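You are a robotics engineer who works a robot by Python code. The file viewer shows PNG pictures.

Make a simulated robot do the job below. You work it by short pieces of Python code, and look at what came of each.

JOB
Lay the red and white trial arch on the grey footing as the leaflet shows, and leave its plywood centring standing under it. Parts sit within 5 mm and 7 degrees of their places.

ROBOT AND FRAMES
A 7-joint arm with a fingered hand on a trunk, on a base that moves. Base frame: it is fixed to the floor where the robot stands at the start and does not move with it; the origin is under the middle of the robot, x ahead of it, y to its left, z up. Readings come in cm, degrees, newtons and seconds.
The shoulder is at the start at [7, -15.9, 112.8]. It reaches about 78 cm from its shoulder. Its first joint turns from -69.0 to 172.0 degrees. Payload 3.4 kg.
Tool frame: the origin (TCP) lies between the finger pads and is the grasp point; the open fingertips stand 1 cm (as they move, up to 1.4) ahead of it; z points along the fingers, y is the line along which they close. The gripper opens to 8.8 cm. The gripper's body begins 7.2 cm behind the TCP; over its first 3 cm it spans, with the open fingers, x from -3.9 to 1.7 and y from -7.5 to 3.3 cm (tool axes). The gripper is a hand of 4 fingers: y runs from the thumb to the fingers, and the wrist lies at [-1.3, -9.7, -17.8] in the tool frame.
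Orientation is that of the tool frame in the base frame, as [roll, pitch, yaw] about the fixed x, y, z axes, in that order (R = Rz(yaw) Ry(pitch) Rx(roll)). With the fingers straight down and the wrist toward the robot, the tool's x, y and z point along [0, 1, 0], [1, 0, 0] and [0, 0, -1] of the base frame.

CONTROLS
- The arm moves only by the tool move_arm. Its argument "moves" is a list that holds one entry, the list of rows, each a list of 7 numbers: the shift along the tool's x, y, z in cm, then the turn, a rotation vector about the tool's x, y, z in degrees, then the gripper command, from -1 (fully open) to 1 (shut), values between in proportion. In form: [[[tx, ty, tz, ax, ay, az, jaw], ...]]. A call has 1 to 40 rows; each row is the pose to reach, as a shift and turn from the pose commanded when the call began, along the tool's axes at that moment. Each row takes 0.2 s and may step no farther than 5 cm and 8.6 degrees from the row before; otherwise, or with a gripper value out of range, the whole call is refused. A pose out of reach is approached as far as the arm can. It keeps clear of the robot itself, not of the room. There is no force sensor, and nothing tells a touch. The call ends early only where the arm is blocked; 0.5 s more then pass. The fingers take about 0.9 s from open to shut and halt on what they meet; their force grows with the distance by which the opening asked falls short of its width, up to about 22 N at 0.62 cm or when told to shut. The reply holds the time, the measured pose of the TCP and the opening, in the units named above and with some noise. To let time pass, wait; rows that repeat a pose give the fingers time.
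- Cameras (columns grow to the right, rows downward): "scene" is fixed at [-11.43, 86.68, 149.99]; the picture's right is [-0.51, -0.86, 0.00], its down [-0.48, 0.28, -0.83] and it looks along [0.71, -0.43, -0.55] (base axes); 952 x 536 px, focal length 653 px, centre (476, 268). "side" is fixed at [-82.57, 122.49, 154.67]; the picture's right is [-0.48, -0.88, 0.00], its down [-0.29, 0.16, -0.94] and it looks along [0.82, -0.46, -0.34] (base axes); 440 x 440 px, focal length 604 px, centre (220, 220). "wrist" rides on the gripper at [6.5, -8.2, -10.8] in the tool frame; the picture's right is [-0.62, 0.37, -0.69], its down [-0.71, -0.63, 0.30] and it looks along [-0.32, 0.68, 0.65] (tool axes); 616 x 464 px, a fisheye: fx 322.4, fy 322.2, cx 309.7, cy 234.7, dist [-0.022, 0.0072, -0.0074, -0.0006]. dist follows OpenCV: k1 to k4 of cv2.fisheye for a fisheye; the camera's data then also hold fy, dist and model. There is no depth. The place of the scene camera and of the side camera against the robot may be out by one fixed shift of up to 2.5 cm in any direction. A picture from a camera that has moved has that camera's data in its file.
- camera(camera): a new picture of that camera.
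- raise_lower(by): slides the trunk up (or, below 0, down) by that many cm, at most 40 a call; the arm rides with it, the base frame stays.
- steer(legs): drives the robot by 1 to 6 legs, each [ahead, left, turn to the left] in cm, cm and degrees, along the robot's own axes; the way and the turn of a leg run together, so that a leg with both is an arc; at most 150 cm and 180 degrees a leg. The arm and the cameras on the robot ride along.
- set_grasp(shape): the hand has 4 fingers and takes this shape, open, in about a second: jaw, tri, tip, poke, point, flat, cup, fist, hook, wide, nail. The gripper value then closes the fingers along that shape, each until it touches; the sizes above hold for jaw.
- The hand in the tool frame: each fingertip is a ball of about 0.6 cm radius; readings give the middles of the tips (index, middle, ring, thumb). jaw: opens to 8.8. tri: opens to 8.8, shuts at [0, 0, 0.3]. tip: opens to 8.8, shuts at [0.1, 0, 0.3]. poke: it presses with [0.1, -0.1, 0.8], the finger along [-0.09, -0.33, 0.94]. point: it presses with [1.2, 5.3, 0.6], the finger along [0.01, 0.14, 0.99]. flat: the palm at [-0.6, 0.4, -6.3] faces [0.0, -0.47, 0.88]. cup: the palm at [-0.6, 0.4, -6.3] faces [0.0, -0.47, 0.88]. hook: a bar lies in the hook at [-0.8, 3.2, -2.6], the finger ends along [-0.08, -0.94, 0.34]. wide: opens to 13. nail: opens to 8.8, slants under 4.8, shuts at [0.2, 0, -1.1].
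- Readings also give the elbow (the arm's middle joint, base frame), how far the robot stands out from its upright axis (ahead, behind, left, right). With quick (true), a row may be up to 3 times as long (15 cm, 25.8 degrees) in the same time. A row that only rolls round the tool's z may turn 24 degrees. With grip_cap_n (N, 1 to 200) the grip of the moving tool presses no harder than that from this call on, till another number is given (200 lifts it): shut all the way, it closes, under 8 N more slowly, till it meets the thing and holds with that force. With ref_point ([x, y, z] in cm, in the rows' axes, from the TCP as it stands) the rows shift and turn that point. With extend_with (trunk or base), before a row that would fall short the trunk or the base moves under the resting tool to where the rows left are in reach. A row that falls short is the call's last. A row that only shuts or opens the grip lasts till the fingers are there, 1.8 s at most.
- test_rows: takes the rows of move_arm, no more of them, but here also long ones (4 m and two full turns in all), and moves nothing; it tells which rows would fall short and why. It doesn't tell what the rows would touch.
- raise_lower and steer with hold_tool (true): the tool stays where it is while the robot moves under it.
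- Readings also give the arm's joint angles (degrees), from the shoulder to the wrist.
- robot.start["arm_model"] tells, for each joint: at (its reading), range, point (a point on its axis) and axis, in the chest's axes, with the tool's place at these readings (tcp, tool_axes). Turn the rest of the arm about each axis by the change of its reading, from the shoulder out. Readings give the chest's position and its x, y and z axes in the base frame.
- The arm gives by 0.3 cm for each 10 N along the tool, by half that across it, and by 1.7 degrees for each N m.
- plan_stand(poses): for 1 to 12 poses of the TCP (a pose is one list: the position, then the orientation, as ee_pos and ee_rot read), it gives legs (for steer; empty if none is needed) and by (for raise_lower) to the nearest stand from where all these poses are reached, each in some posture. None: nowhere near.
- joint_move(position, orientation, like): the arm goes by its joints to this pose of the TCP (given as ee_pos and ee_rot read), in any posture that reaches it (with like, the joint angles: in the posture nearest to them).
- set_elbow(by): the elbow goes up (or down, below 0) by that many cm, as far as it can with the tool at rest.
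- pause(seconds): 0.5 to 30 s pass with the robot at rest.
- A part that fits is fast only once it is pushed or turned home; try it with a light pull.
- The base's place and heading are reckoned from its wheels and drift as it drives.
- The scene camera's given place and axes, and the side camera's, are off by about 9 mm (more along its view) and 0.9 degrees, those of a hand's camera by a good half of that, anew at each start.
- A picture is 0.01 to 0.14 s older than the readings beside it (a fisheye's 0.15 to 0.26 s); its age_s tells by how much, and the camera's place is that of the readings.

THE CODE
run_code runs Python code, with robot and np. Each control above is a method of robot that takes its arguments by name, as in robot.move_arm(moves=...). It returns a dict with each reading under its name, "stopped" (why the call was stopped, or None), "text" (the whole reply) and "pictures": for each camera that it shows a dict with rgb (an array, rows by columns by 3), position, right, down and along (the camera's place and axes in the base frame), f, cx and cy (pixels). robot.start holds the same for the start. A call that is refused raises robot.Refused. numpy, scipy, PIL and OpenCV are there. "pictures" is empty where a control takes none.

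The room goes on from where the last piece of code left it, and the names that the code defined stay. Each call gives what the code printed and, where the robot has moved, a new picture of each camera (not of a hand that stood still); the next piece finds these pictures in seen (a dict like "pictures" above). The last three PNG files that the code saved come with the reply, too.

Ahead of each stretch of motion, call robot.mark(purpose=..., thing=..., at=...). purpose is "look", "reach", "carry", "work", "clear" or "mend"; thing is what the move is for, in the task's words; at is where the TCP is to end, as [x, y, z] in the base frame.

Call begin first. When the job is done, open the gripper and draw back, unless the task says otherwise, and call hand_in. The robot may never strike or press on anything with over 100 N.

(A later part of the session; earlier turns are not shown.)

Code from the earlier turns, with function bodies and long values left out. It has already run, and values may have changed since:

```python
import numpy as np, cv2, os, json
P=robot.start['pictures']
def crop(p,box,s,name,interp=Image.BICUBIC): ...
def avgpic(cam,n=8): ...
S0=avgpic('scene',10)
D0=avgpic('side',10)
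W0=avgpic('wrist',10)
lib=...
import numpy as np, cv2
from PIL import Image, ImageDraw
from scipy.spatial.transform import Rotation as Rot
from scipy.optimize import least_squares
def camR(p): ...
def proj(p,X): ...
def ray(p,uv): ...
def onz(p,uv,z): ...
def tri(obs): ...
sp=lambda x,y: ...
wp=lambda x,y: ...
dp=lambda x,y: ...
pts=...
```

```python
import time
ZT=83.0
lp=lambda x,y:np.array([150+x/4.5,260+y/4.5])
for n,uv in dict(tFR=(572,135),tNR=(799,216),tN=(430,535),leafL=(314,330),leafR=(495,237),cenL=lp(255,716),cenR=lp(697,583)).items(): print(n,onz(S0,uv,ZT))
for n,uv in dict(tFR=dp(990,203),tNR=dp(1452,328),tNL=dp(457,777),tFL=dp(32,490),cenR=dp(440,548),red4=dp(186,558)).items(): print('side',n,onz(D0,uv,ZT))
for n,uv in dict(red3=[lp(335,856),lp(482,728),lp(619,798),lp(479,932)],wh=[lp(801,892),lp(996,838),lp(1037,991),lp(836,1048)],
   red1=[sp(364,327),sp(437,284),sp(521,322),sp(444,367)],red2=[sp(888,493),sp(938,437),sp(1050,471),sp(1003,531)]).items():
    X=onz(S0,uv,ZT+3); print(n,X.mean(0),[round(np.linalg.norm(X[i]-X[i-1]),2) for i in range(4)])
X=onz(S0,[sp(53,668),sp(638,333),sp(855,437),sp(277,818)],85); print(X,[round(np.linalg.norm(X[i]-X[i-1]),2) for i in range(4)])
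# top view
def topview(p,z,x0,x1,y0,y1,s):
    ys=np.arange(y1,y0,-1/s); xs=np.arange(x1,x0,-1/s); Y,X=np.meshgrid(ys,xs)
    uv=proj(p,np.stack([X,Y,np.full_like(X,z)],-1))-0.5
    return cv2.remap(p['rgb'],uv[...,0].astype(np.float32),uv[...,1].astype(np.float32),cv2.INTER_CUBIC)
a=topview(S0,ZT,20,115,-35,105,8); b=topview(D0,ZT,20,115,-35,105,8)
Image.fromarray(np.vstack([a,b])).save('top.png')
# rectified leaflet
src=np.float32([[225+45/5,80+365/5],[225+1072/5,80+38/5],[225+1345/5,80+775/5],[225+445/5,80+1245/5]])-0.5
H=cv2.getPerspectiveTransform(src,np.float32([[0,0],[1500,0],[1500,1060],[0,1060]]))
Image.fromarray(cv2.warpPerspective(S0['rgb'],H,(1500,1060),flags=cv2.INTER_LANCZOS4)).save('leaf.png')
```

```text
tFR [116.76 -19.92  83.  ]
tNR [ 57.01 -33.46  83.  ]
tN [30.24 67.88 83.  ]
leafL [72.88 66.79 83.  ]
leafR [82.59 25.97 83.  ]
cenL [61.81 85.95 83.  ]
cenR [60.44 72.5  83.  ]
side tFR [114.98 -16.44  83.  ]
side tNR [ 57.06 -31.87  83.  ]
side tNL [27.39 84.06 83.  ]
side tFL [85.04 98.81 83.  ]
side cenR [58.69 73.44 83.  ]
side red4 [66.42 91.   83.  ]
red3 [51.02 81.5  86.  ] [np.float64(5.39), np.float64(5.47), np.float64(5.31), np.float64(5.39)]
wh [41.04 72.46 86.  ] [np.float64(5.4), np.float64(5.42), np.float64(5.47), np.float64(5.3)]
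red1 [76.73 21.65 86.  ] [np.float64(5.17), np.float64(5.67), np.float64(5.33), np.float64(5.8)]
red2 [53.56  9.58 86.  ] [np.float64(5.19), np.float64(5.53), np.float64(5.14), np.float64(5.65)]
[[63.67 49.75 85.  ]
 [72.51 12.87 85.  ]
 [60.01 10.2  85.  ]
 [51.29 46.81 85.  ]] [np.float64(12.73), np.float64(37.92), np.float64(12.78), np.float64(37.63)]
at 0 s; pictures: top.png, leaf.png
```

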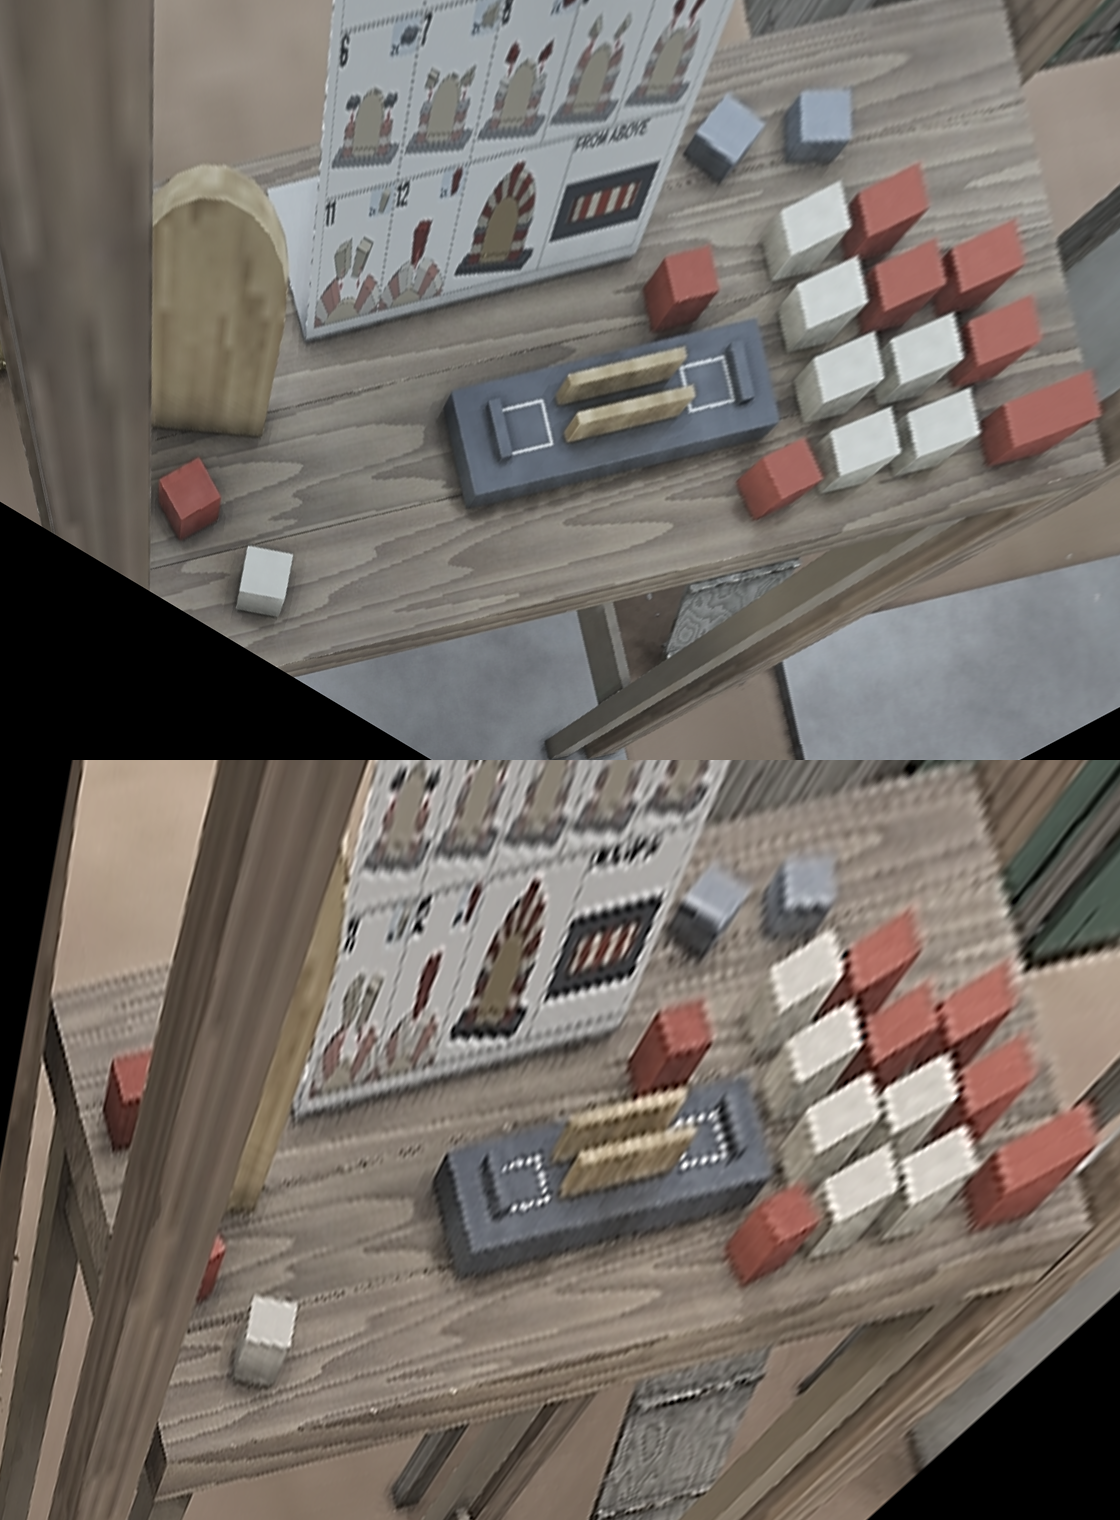

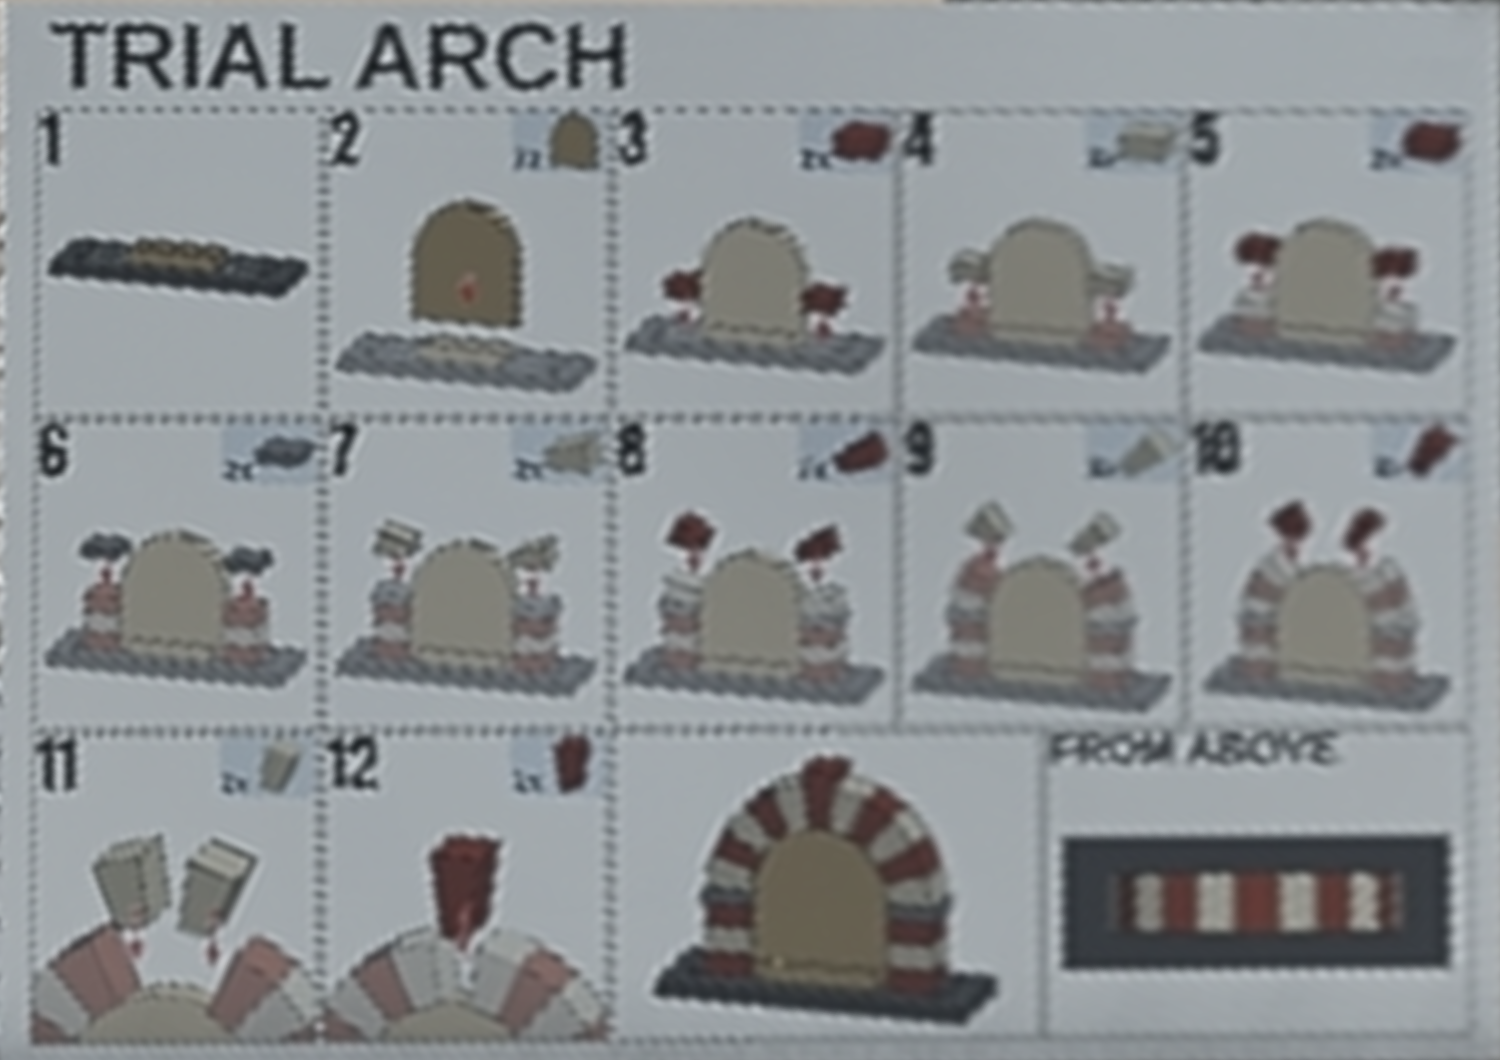

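```python
lib2='''
from scipy.spatial import ConvexHull
from scipy.ndimage import map_coordinates, gaussian_filter1d
def T_(p=(0,0,0),R=None):
    T=np.eye(4); T[:3,3]=p
    if R is not None: T[:3,:3]=R
    return T
def Rz(d): c,s=np.cos(np.radians(d)),np.sin(np.radians(d)); return np.array([[c,-s,0],[s,c,0],[0,0,1.]])
def Rx(d): c,s=np.cos(np.radians(d)),np.sin(np.radians(d)); return np.array([[1.,0,0],[0,c,-s],[0,s,c]])
def Ry(d): c,s=np.cos(np.radians(d)),np.sin(np.radians(d)); return np.array([[c,0,s],[0,1.,0],[-s,0,c]])
def Rv(v): return Rot.from_rotvec(np.radians(np.asarray(v,float))).as_matrix()
def T6(v): return T_(v[:3],Rv(v[3:6]))
def ap(T,X): return np.asarray(X,float)@T[:3,:3].T+T[:3,3]
inv=np.linalg.inv
def camT(p): return T_(p['position'],camR(p))
def withT(p,T):
    q=dict(p); q['position']=T[:3,3]; q['right'],q['down'],q['along']=T[:3,0],T[:3,1],T[:3,2]; return q
# prism: polygon in (y,z), counter-clockwise, extruded along x by +-d/2
def prism(poly,d):
    poly=np.asarray(poly,float); n=len(poly)
    return np.vstack([np.c_[np.full(n,-d/2),poly],np.c_[np.full(n,d/2),poly]])
def box(dx,dy,dz,z0=0): return prism([(-dy/2,z0),(dy/2,z0),(dy/2,z0+dz),(-dy/2,z0+dz)],dx)
_topo={}
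def topo(n):
    if n not in _topo:
        F=[list(range(n)),list(range(n,2*n))]+[[i,(i+1)%n,n+(i+1)%n,n+i] for i in range(n)]
        E=[]
        for i in range(n):
            j=(i+1)%n
            E+=[(i,j,0,2+i),(n+i,n+j,1,2+i),(i,n+i,2+i,2+(i-1)%n)]
        _topo[n]=(F,E)
    return _topo[n]
def planes(V):
    F,E=topo(len(V)//2); c=V.mean(0); N=[];D=[]
    for f in F:
        a,b,cc=V[f[0]],V[f[len(f)//3]],V[f[2*len(f)//3]]
        n=np.cross(b-a,cc-a); n/=np.linalg.norm(n)
        if n@(a-c)<0: n=-n
        N.append(n); D.append(n@a)
    return np.array(N),np.array(D)
def occl(o,X,N,D,eps=0.06):
    d=X-o; den=d@N.T; num=(D-eps)-N@o
    with np.errstate(divide='ignore',invalid='ignore'): t=num/den
    tin=np.where(den<0,t,-np.inf).max(1); tout=np.where(den>0,t,np.inf).min(1)
    return (tin<tout)&(tin<1)&(tout>0)
def samples(p,objs,names,step=3.0,mask=None,skipbottom=False,margin=2.0):
    o=np.asarray(p['position']); PL={k:planes(V) for k,V in objs.items()}; out=[]
    Hh,Ww=p['rgb'].shape[:2]
    for k in names:
        V=objs[k]; N,D=PL[k]; F,E=topo(len(V)//2)
        cs=(N@o-D)/np.linalg.norm(o-V.mean(0))
        if (V.mean(0)-o)@np.asarray(p['along'])<0: continue
        for (i,j,f1,f2) in E:
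            if max(cs[f1],cs[f2])<=0.0: continue
            if cs[f1]>0 and cs[f2]>0 and (N[f1]@N[f2]>0.9): continue
            if cs[f1]>0 and cs[f2]>0 and min(cs[f1],cs[f2])<0.12: continue
            bottom=abs(V[i,2]-V[:,2].min())<0.15 and abs(V[j,2]-V[:,2].min())<0.15
            if bottom and skipbottom: continue
            a,b=proj(p,V[[i,j]]); L=np.linalg.norm(a-b); mg=margin if len(V)<=8 else 0.5
            if L<2*mg+1: continue
            n=max(1,int((L-2*mg)/step)); n=min(n,40); t=(mg+(np.arange(n)+.5)*(L-2*mg)/n)/L
            X=V[i]+t[:,None]*(V[j]-V[i]); ok=np.ones(n,bool)
            for k2 in objs:
                if k2!=k: ok&=~occl(o,X,*PL[k2])
            uv=proj(p,X); ok&=(uv[:,0]>5)&(uv[:,0]<Ww-5)&(uv[:,1]>5)&(uv[:,1]<Hh-5)
            if p.get('model')=='fisheye': ok&=np.hypot(uv[:,0]-p['cx'],uv[:,1]-p['cy'])<335
            if mask is not None:
                ii=np.clip(uv.astype(int),0,[Ww-1,Hh-1]); ok&=~mask[ii[:,1],ii[:,0]]
            for tt in t[ok]: out.append((k,i,j,tt,0.4 if bottom else 1.0))
    return out
def spts(objs,S,dt=0):
    return np.array([objs[k][i]+(t+dt)*(objs[k][j]-objs[k][i]) for k,i,j,t,w in S])
def findedges(p,objs,S,rng=3.0,thr=2.5):
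    if not S: return [],np.zeros((0,2)),np.zeros((0,2)),np.zeros(0)
    uv=proj(p,spts(objs,S)); tg=proj(p,spts(objs,S,0.01))-uv; tg/=np.linalg.norm(tg,axis=1)[:,None]; nr=np.c_[-tg[:,1],tg[:,0]]
    s=np.arange(-rng-1.5,rng+1.51,0.25); img=p.get('rgbf',p['rgb']).astype(np.float32)
    pr=0
    for a in (-1.5,-0.75,0,0.75,1.5):
        Q=uv[:,None,:]+s[None,:,None]*nr[:,None,:]+a*tg[:,None,:]-0.5
        pr=pr+cv2.remap(img,Q[...,0].astype(np.float32),Q[...,1].astype(np.float32),cv2.INTER_CUBIC)/5
    g=gaussian_filter1d(pr,2.0,axis=1,order=1)*4
    lum=g.mean(2,keepdims=True); g=np.sqrt((lum[...,0])**2+2.0*((g-lum)**2).sum(2))
    pk=(g[:,1:-1]>=g[:,:-2])&(g[:,1:-1]>g[:,2:])&(np.abs(s[1:-1])<=rng)[None]
    sc=np.where(pk,g[:,1:-1]*np.exp(-0.5*(s[1:-1]/(rng*0.7))**2),0); m=sc.argmax(1)+1; r=np.arange(len(S))
    y0,y1,y2=g[r,m-1],g[r,m],g[r,m+1]; off=s[m]+0.25*0.5*(y0-y2)/np.minimum(y0-2*y1+y2,-1e-6)
    ok=(sc.max(1)>0)&(y1>thr); w=np.minimum(1,y1/10)*np.array([x[4] for x in S])
    return [x for x,o in zip(S,ok) if o],(uv+off[:,None]*nr)[ok],nr[ok],w[ok]
class Pack:
    def __init__(s,P,free):
        s.P=P; s.free=list(free); s.n=[np.size(P[k]) for k in s.free]
    def x(s): return np.concatenate([np.ravel(s.P[k]) for k in s.free]).astype(float)
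    def un(s,x):
        Q=dict(s.P); i=0
        for k,n in zip(s.free,s.n):
            Q[k]=x[i:i+n].copy() if np.ndim(s.P[k]) else float(x[i]); i+=n
        return Q
def idx(S,objs):
    off={};n=0
    for k,V in objs.items(): off[k]=n; n+=len(V)
    return np.array([off[s[0]]+s[1] for s in S],int),np.array([off[s[0]]+s[2] for s in S],int),np.array([s[3] for s in S])[:,None]
# views: list of dict(cam=f(P), objs=f(P), names, mask, w)
def fit(P,free,views,rngs=(4,2.5,1.5),prior=None,verbose=True,step=3.0):
    for rng in rngs:
        obs=[]
        for v in views:
            p=v['cam'](P); ob=v['objs'](P); S=samples(p,ob,[n for n in (v.get('names') or ob) if n in ob],mask=v.get('mask'),step=step,skipbottom=v.get('sb',False))
            S,q,nr,w=findedges(p,ob,S,rng*v.get('rs',1)); obs.append((idx(S,ob) if S else None,q,nr,w*v.get('w',1),S))
        pk=Pack(P,free)
        def res(x,sep=False):
            Q=pk.un(x); r=[]; cache={}
            for v,(I,q,nr,w,S) in zip(views,obs):
                if I is None: r.append(np.zeros(0)); continue
                if id(v['objs']) not in cache: cache[id(v['objs'])]=np.vstack(list(v['objs'](Q).values()))
                A=cache[id(v['objs'])]; X=A[I[0]]*(1-I[2])+A[I[1]]*I[2]
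                r.append(((proj(v['cam'](Q),X)-q)*nr).sum(1)*(1 if sep else w))
            if sep: return r
            r=np.concatenate(r); c=max(0.4,rng*0.25); r=np.sign(r)*c*np.sqrt(np.log1p((r/c)**2))
            return np.concatenate([r,prior(Q)]) if prior else r
        sol=least_squares(res,pk.x(),method='trf',x_scale='jac',max_nfev=25,diff_step=None); P=pk.un(sol.x)
    rs=res(sol.x,True)
    if verbose: print('fit',[(len(r),round(float(np.median(np.abs(r))),2)) if len(r) else 0 for r in rs])
    try: fit.sd=pk.un(np.sqrt(np.diag(np.linalg.pinv(sol.jac.T@sol.jac)))*0.5)
    except Exception: pass
    fit.obs=obs; fit.rs=rs
    return P
def overlay(p,objs,box=None,s=3,name=None,names=None,pts=None,col=(0,255,0)):
    Hh,Ww=p['rgb'].shape[:2]; box=box or (0,0,Ww,Hh); box=[int(b) for b in box]
    im=Image.fromarray(p['rgb']).crop(box); im=im.resize((int(im.width*s),int(im.height*s)),Image.BICUBIC); d=ImageDraw.Draw(im)
    S=samples(p,objs,names or list(objs),step=1.5,margin=0.3)
    if S:
        for u in (proj(p,spts(objs,S))-box[:2])*s: d.rectangle([u[0]-.6,u[1]-.6,u[0]+.6,u[1]+.6],fill=col)
    if pts is not None:
        for u in (proj(p,pts)-box[:2])*s: d.ellipse([u[0]-3,u[1]-3,u[0]+3,u[1]+3],outline=(255,255,0))
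    if name: im.save(name)
    return im
'''
open('lib2.py','w').write(lib2); exec(lib2)
# first guess, W frame: origin at footing top centre, x depth, y along it
c=np.array([61.87,29.9,85]); yaw=13.3
T_BW=T_(c,Rz(yaw)); T_WB=inv(T_BW)
Sg=withT(S0,T_WB@camT(S0)); Wg=withT(W0,T_WB@camT(W0)); Dg=withT(D0,T_WB@camT(D0))
print('batten',onz(Sg,[sp(320,540),sp(536,412),sp(557,423),sp(339,551),sp(401,586),sp(617,452),sp(638,464),sp(424,598)],2.0))
print('battenb',onz(Sg,[sp(341,590),sp(424,638)],0))
print('kerb',onz(Sg,[sp(163,646),sp(184,632),sp(307,706),sp(286,720),sp(627,375),sp(644,365),sp(763,422),sp(745,432)],0.6))
print('sq',onz(Sg,[sp(297,598),sp(391,654),sp(560,440),sp(654,488),sp(633,397),sp(725,441)],0))
wn={'w1':(610,281),'w2':(750,347),'w3':(907,417),'w4':(1076,493),'w5':(1014,344),'w6':(1181,417),'r1':(717,213),'r2':(863,280),'r3':(963,217),'r4':(1114,277),'key':(1327,340)}
for k,u in wn.items(): print(k,onz(Sg,sp(*u),-2))
for n,uv in dict(g1=[sp(268,181),sp(286,136),sp(388,139),sp(380,189)],g2=[sp(412,103),sp(492,73),sp(555,109),sp(474,137)]).items():
    X=onz(Sg,uv,-0.5); print(n,X,X.mean(0),[round(np.linalg.norm(X[i]-X[i-1]),2) for i in range(4)])
for n,uv in dict(red3=[lp(335,856),lp(482,728),lp(619,798),lp(479,932)],wh=[lp(801,892),lp(996,838),lp(1037,991),lp(836,1048)],
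   red1=[sp(364,327),sp(437,284),sp(521,322),sp(444,367)],red2=[sp(888,493),sp(938,437),sp(1050,471),sp(1003,531)]).items():
    X=onz(Sg,uv,1); d=X[1]-X[0]+X[2]-X[3]; print(n,X.mean(0),np.degrees(np.arctan2(d[1],d[0])))
print(onz(Sg,[lp(255,716),lp(697,583)],-2))
```

```text
batten [[ 3.1   6.8   2.  ]
 [ 3.29 -7.38  2.  ]
 [ 2.03 -7.35  2.  ]
 [ 2.    6.81  2.  ]
 [-1.47  6.78  2.  ]
 [-1.33 -7.41  2.  ]
 [-2.58 -7.31  2.  ]
 [-2.68  6.72  2.  ]]
battenb [[ 1.9   6.72  0.  ]
 [-2.77  6.69  0.  ]]
kerb [[  3.71  15.26   0.6 ]
 [  3.8   14.01   0.6 ]
 [ -3.04  13.85   0.6 ]
 [ -3.08  15.06   0.6 ]
 [  3.78 -14.73   0.6 ]
 [  3.78 -16.02   0.6 ]
 [ -3.15 -15.95   0.6 ]
 [ -3.08 -14.66   0.6 ]]
sq [[  2.79   8.45   0.  ]
 [ -2.56   8.45   0.  ]
 [  2.92  -8.85   0.  ]
 [ -2.51  -8.81   0.  ]
 [  2.92 -14.18   0.  ]
 [ -2.39 -14.2    0.  ]]
w1 [ 12.76 -24.98  -2.  ]
w2 [  3.68 -24.74  -2.  ]
w3 [ -5.46 -24.8   -2.  ]
w4 [-14.51 -24.81  -2.  ]
w5 [ -5.34 -34.43  -2.  ]
w6 [-14.59 -34.19  -2.  ]
r1 [ 13.43 -35.04  -2.  ]
r2 [  3.65 -34.5   -2.  ]
r3 [  3.85 -44.23  -2.  ]
r4 [ -5.29 -44.14  -2.  ]
key [-16.06 -46.01  -2.  ]
g1 [[ 31.08 -18.14  -0.5 ]
 [ 34.25 -22.73  -0.5 ]
 [ 30.   -26.56  -0.5 ]
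 [ 26.2  -21.81  -0.5 ]] [ 30.38 -22.31  -0.5 ] [np.float64(6.11), np.float64(5.58), np.float64(5.71), np.float64(6.08)]
g2 [[ 32.18 -30.94  -0.5 ]
 [ 31.63 -37.29  -0.5 ]
 [ 25.95 -36.22  -0.5 ]
 [ 26.81 -30.2   -0.5 ]] [ 29.14 -33.66  -0.5 ] [np.float64(5.42), np.float64(6.38), np.float64(5.78), np.float64(6.08)]
red3 [ 1.31 52.71  1.  ] -74.02879169877909
wh [-10.48  46.21   1.  ] -114.12273684865856
red1 [ 12.57 -11.45   1.  ] -87.23999959544676
red2 [-12.76 -17.86   1.  ] -79.36791577899756
[[12.84 54.56 -2.  ]
 [ 8.41 41.79 -2.  ]]
at 0 s; pictures: none, as the robot has not moved
```

```python
HA=180/11/2
def wedgeV(l,t0,d,ha=HA):   # origin mid centre line, +y toward thin end
    t1=t0+2*l*np.tan(np.radians(ha))
    return prism([(-l/2,-t1/2),(l/2,-t0/2),(l/2,t0/2),(-l/2,t1/2)],d)
def lieT(xyy,l,t0,zt,ha=HA):
    tm=t0+l*np.tan(np.radians(ha))
    return T_((xyy[0],xyy[1],zt+tm/2*np.cos(np.radians(ha))),Rz(xyy[2])@Rx(-ha))
def cenV(w,hs,t,n=16):
    a=np.linspace(0,np.pi,n+1); return prism([(-w/2,0),(w/2,0)]+[(w/2*np.cos(x),hs+w/2*np.sin(x)) for x in a],t)
P=dict(ft=np.array([12.75,37.8,2.0]),bat=np.array([1.15,14.1,2.0,2.3]),kerb=np.array([6.9,1.25,0.6,14.95]),
 pier=np.array([5.4,5.4,3.0]),imp=np.array([5.5,6.0,1.5]),wed=np.array([5.4,2.45,5.4]),keyd=np.array([7.5,2.45,5.4]),ha=HA,
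 cenD=np.array([16.8,10.5,2.6]),cen=np.array([12.3,49.3,-19.]),
 p1=np.array([12.57,-11.45,3.]),p2=np.array([-12.76,-17.86,10.6]),p3=np.array([1.31,52.71,16.]),q1=np.array([-10.48,46.21,-24.]),
 g1=np.array([30.38,-22.31,39.]),g2=np.array([29.14,-33.66,-7.]),
 cS=np.zeros(6),cD=np.zeros(6),cW0=np.zeros(6))
for k,u in wn.items():
    X=onz(Sg,sp(*u),-2); P[k]=np.array([X[0]+2.7,X[1]-(2.5 if k!='key' else 3.5),0.])
WED=['w1','w2','w3','w4','w5','w6','r1','r2','r3','r4']
def shapeV(P,k):
    if k in WED: return wedgeV(*P['wed'],P['ha'])
    if k=='key': return wedgeV(*P['keyd'],P['ha'])
    if k[0] in 'pq': return box(*P['pier'],z0=-P['pier'][2]/2)
    if k[0]=='g': return box(*P['imp'],z0=-P['imp'][2]/2)
    if k=='cen': return cenV(*P['cenD'])
def poseT(P,k):
    zt=-P['ft'][2]; v=P[k]
    if len(v)==6: return T6(v)
    if k in WED: return lieT(v,*P['wed'][:2],zt,P['ha'])
    if k=='key': return lieT(v,*P['keyd'][:2],zt,P['ha'])
    if k[0] in 'pq': return T_((v[0],v[1],zt+P['pier'][2]/2),Rz(v[2]))
    if k[0]=='g': return T_((v[0],v[1],zt+P['imp'][2]/2),Rz(v[2]))
    if k=='cen': return T_((v[0],v[1],zt),Rz(v[2]))
PARTS=WED+['key','p1','p2','p3','q1','g1','g2','cen']
def fixed(P):
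    o={}; f=P['ft']; o['foot']=box(f[0],f[1],f[2],-f[2])
    b=P['bat']; o['batF']=box(b[0],b[1],b[2])+[b[3],0,0]; o['batN']=box(b[0],b[1],b[2])-[b[3],0,0]
    k=P['kerb']; o['kL']=box(k[0],k[1],k[2])+[0,k[3],0]; o['kR']=box(k[0],k[1],k[2])-[0,k[3],0]
    return o
def world(P):
    o=fixed(P)
    for k in PARTS: o[k]=ap(poseT(P,k),shapeV(P,k))
    return o
def polymask(shape,polys):
    m=np.zeros(shape[:2],np.uint8)
    for q in polys: cv2.fillPoly(m,[np.int32(q)],1)
    return m>0
mS=polymask((536,952),[[(0,0),(55,0),(172,308),(209,418),(246,536),(0,536)]])
mD=polymask((440,440),[[(40,0),(100,0),(122,440),(70,440)]])
mW=polymask((464,616),[[(312,205),(430,160),(616,200),(616,464),(220,464),(220,385),(270,350),(312,338),(340,290),(345,255),(328,235)]])
TS0,TW0,TD0=camT(Sg),camT(Wg),camT(Dg)
camS=lambda P,p=None: withT(p or S0,TS0@T6(P['cS']))
camD=lambda P,p=None: withT(p or D0,TD0@T6(P['cD']))
camW0=lambda P: withT(W0,TW0@T6(P['cW0']))
# align cameras on hand-picked corners first
cW=np.array([[6.37,-18.9,0],[-6.37,-18.9,0],[6.37,18.9,0],[2.7,8.65,0],[-2.7,8.65,0],[2.7,-8.65,0],[-2.7,-8.65,0]])
uW=np.array([wp(718,570),wp(600,768),wp(180,155),wp(253,291),wp(179,358),wp(517,493),wp(453,572)])
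P['cW0']=least_squares(lambda x:np.r_[(proj(withT(W0,TW0@T6(x)),cW)-uW).ravel(),x*0.5],np.zeros(6)).x
cS_=np.array([[6.37,18.9,0],[6.37,-18.9,0],[-6.37,-18.9,0],[-6.37,18.9,0]])
uD=np.array([dp(680,453),dp(975,347),dp(1084,383),dp(785,497)])
P['cD']=least_squares(lambda x:np.r_[(proj(withT(D0,TD0@T6(x)),cS_)-uD).ravel(),x*0.5],np.zeros(6)).x
print(P['cW0'],P['cD'])
overlay(camS(P),world(P),(420,150,800,370),4,'a.png'); overlay(camW0(P),world(P),(0,0,400,400),3.5,'b.png');
```

```text
[-0.21  0.85 -1.09 -0.77 -0.06  0.68] [-1.67  0.44 -1.14  0.41  0.73  0.37]
at 0 s; pictures: a.png, b.png
```

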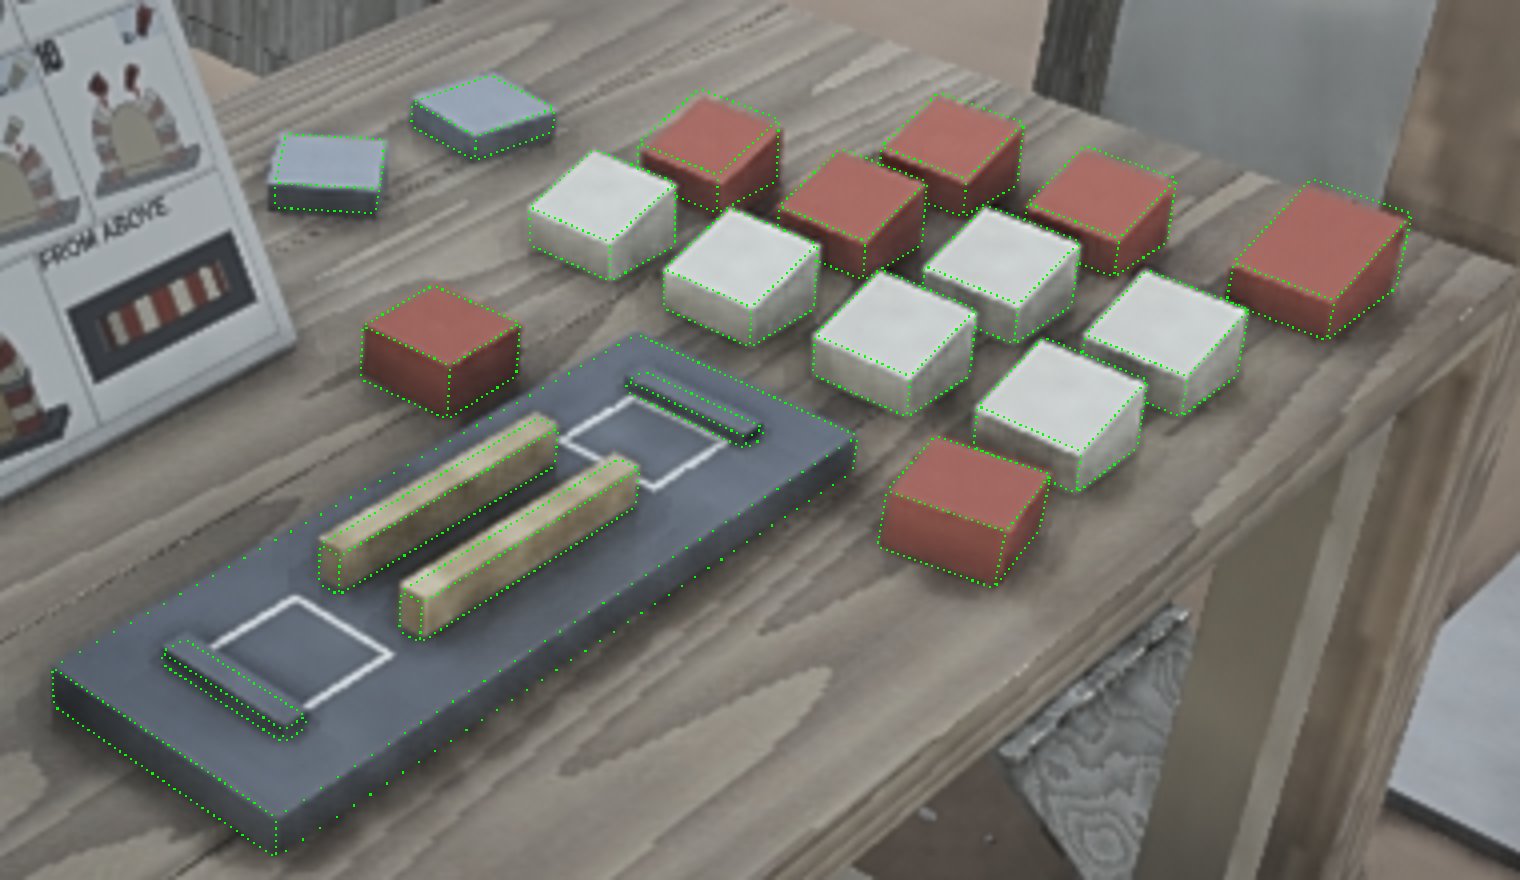

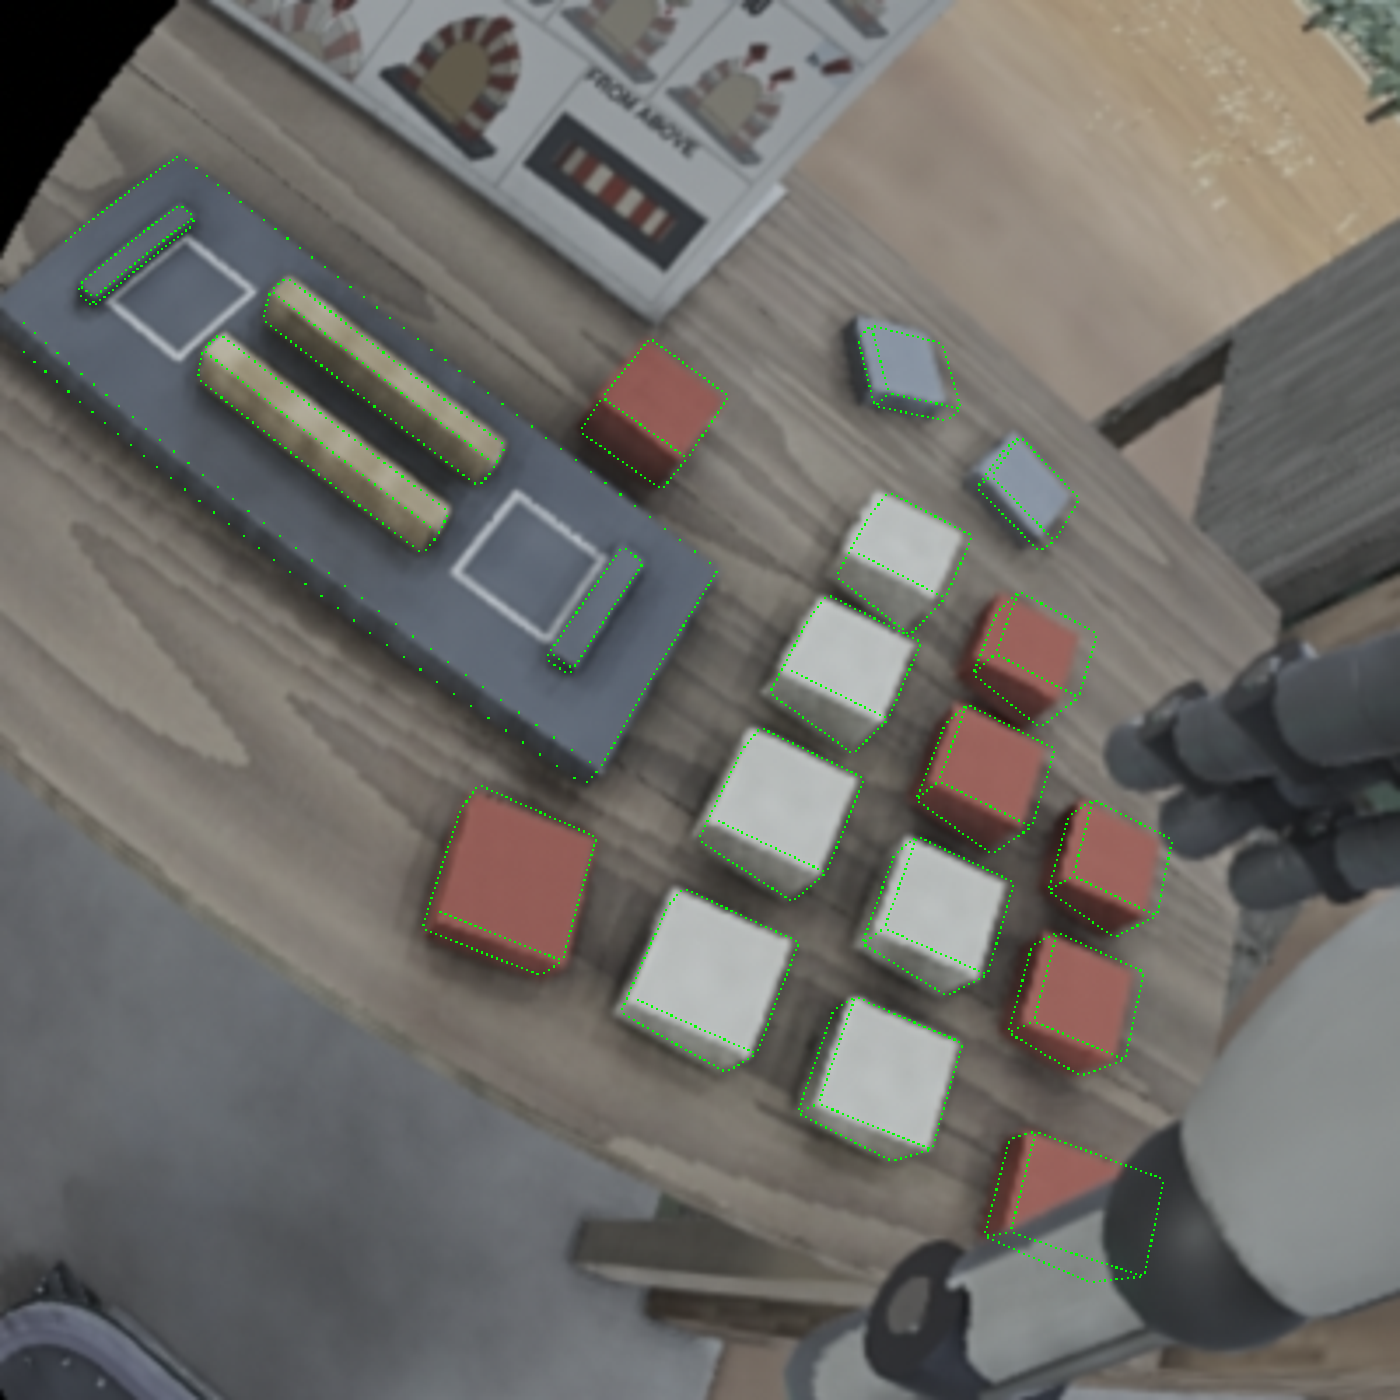

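```python
t=time.time()
PARTS=WED+['key','p1','p2','p3','q1','g1','g2']
vS=dict(cam=camS,objs=world,mask=mS); vW=dict(cam=camW0,objs=world,mask=mW); vD=dict(cam=camD,objs=world,mask=mD)
P=fit(P,PARTS+['kerb','bat'],[vS],rngs=(3,2))
P=fit(P,['cW0','cD'],[vW,vD],rngs=(6,3))
pr=lambda Q:np.r_[(Q['ft'][1]-37.8)*100,Q['cS']*0.3,Q['cD']*0.1,Q['cW0']*0.1]
P=fit(P,PARTS+['ft','kerb','bat','pier','imp','wed','keyd','cS','cD','cW0'],[vS,vW,vD],rngs=(3,2,1.5),prior=pr)
print(time.time()-t)
for k,v in P.items(): print(k,v)
overlay(camS(P),world(P),(420,150,800,370),4,'a.png'); overlay(camW0(P),world(P),(0,0,400,400),3.5,'b.png');
```

```text
fit [(1089, 0.28)]
fit [(1018, 0.48), (445, 0.19)]
fit [(1088, 0.12), (1004, 0.12), (443, 0.13)]
14.981832504272461
ft [12.92 37.8   1.92]
bat [ 1.4  13.83  2.21  2.26]
kerb [ 6.91  1.44  0.8  14.79]
pier [5.45 5.47 2.92]
imp [5.98 5.97 1.74]
wed [5.42 2.31 5.5 ]
keyd [7.2  2.32 5.44]
ha 8.181818181818182
cenD [16.8 10.5  2.6]
cen [ 12.3  49.3 -19. ]
p1 [ 12.23 -11.22   1.13]
p2 [-12.89 -17.8   12.64]
p3 [ 1.52 52.6  15.67]
q1 [-10.32  46.01 -23.9 ]
g1 [ 29.26 -21.05  38.91]
g2 [ 28.07 -32.5  -12.2 ]
cS [-0.22 -1.02  0.24 -0.57  0.13 -0.15]
cD [-0.57 -0.99 -0.52 -0.04  0.38  0.5 ]
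cW0 [-0.36  0.56 -0.99 -0.98 -0.07  0.69]
w1 [ 14.95 -26.79  -0.  ]
w2 [  6.   -26.81   0.3 ]
w3 [ -2.97 -26.83   0.17]
w4 [-11.94 -26.86   0.16]
w5 [ -2.97 -36.26  -0.01]
w6 [-11.94 -36.29   0.35]
r1 [ 14.91 -36.19  -0.09]
r2 [  5.98 -36.23   0.27]
r3 [  5.95 -45.65   0.67]
r4 [ -2.99 -45.69   0.03]
key [-13.51 -48.69  -0.03]
at 0 s; pictures: a.png, b.png
```

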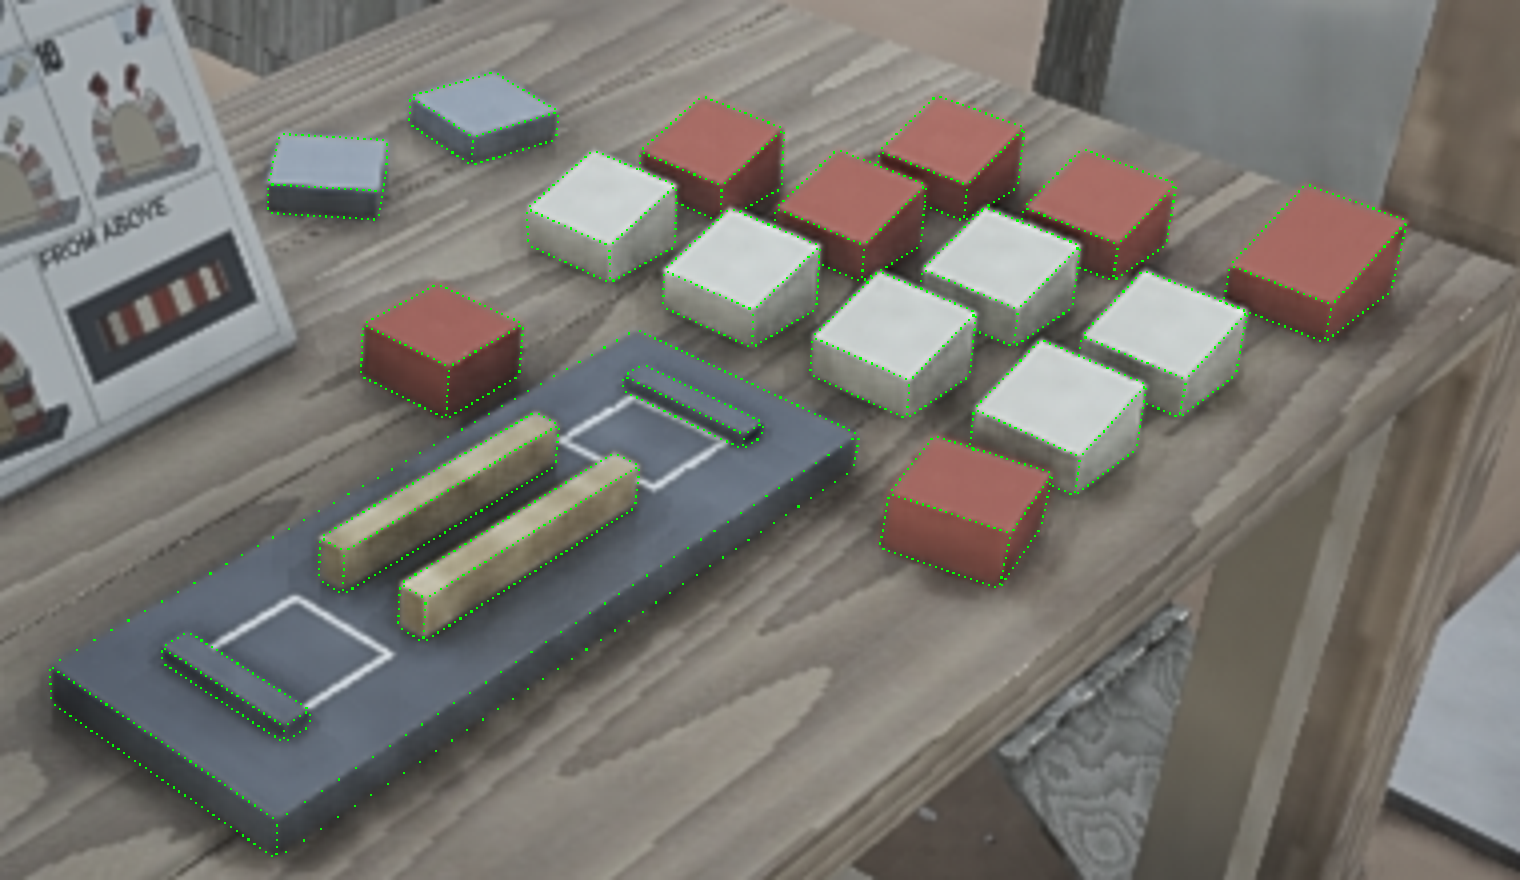

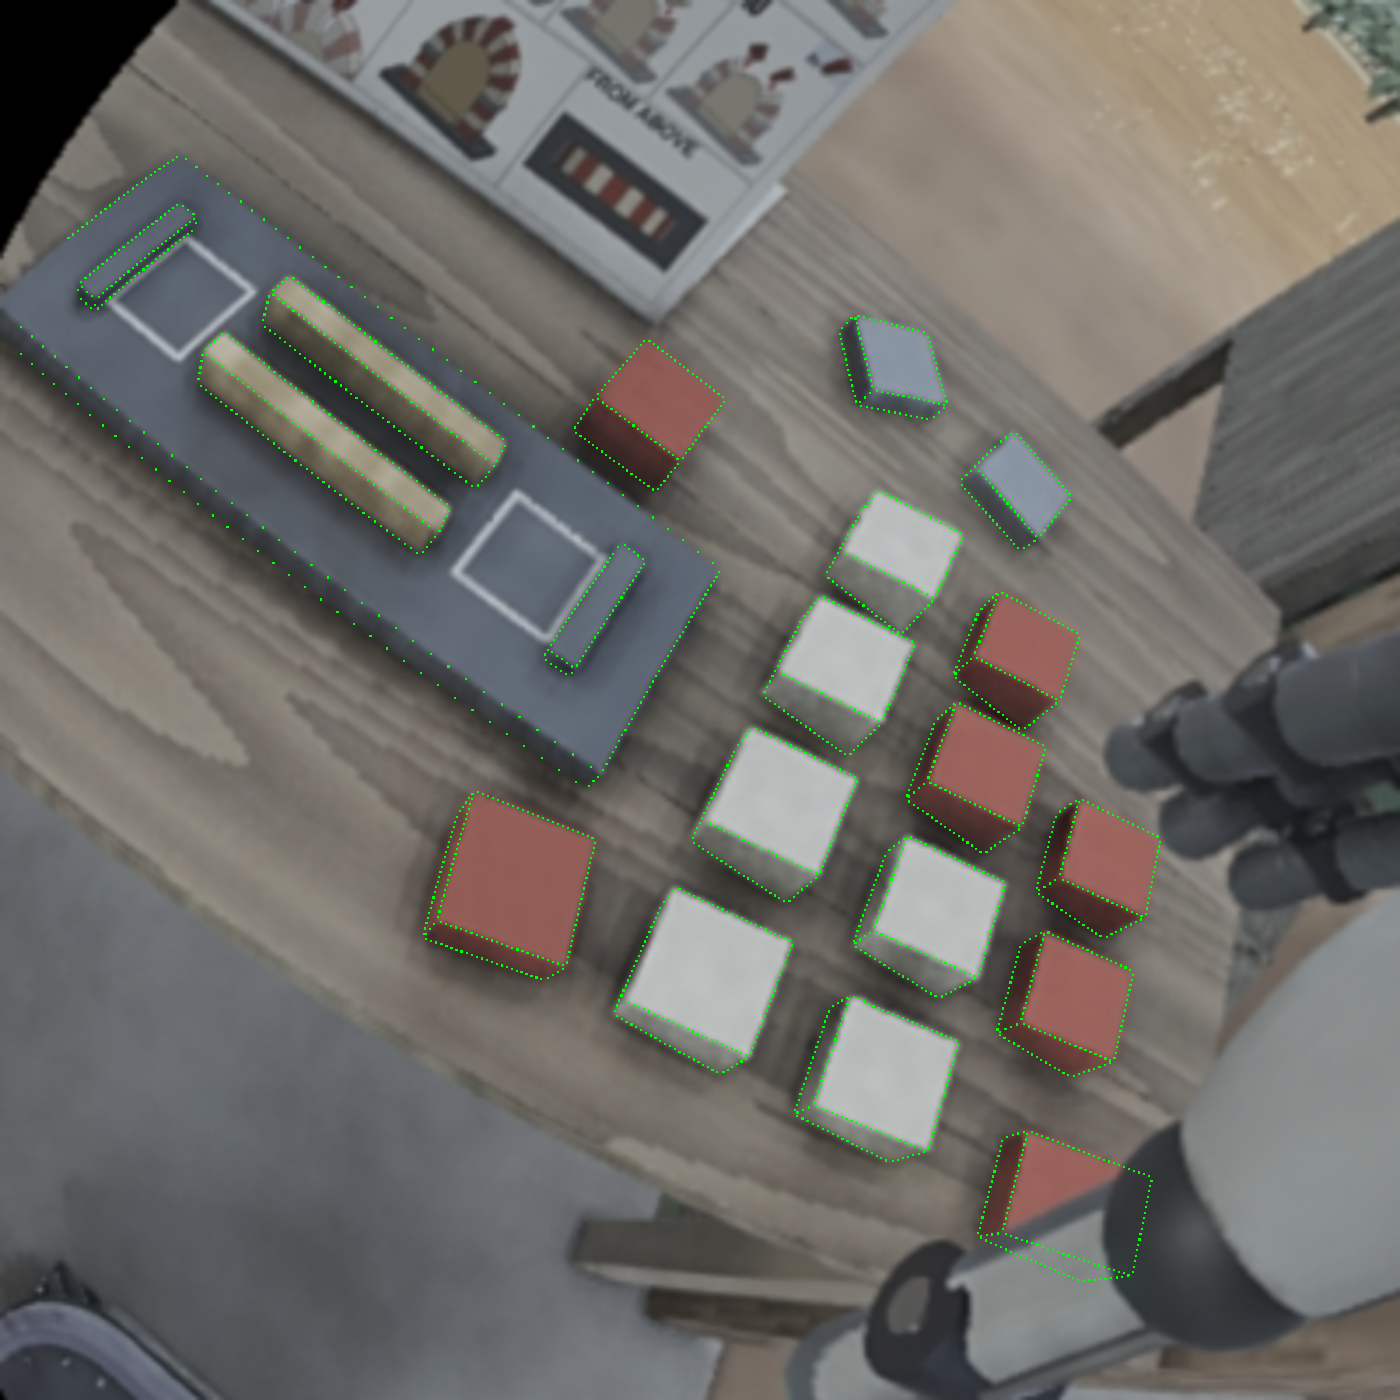

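```python
cs=camS(P); cd=camD(P); zt=-P['ft'][2]
print(onz(cs,[lp(255,716),lp(697,583)],zt))
PARTS=WED+['key','p1','p2','p3','q1','g1','g2','cen']
A,B=onz(cs,[lp(255,716),lp(697,583)],zt); d=(A-B)/np.linalg.norm(A-B); nrm=np.array([d[1],-d[0],0])
print(np.degrees(np.arctan2(nrm[1],nrm[0])))
# outline points on the front face plane
def onplane(p,uv,X0,n):
    r=ray(p,uv); o=np.asarray(p['position']); return o+r*(((X0-o)@n)/(r@n))[...,None]
U=np.array([lp(105,278),lp(180,218),lp(260,178),lp(380,155),lp(480,165),lp(570,208),lp(625,252),lp(655,330),lp(675,440)])
X=onplane(cs,U,B,nrm); print(np.c_[(X-B)@d,X[:,2]-zt])
for n,uv in dict(tFR=(572,135),tNR=(799,216),tN=(430,535),leafL=(314,330),leafR=(495,237)).items(): print(n,onz(cs,uv,zt))
for n,uv in dict(tFR=dp(990,203),tNR=dp(1452,328),tNL=dp(457,777),tFL=dp(32,490),cenR=dp(440,548),red4=dp(186,558)).items(): print('side',n,onz(cd,uv,zt))
print('leaf TR',tri([(cs,np.array([225+1072/5,80+38/5])),(cd,dp(698,64))]))
crop(D0,(20,200,180,340),9,'a.png',Image.LANCZOS);
```

```text
[[12.77 54.49 -1.92]
 [ 8.33 41.75 -1.92]]
-19.231172509004985
[[13.65 17.15]
 [11.42 18.48]
 [ 9.2  19.15]
 [ 6.08 18.96]
 [ 3.57 17.83]
 [ 1.43 15.61]
 [ 0.17 13.57]
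 [-0.24 10.45]
 [-0.19  6.05]]
tFR [ 40.64 -59.46  -1.92]
tNR [-19.48 -60.    -1.92]
tN [-21.9   44.08  -1.92]
leafL [18.95 33.41 -1.92]
leafR [18.77 -8.15 -1.92]
side tFR [ 41.46 -59.71  -1.92]
side tNR [-19.37 -60.29  -1.92]
side tNL [-19.68  59.68  -1.92]
side tFL [41.2  60.04 -1.92]
side cenR [ 8.61 41.59 -1.92]
side red4 [20.72 56.92 -1.92]
leaf TR (array([33.85, -7.7 , 24.59]), [array([-0.5,  0. ]), array([ 0.3, -0. ])])
at 0 s; pictures: a.png
```

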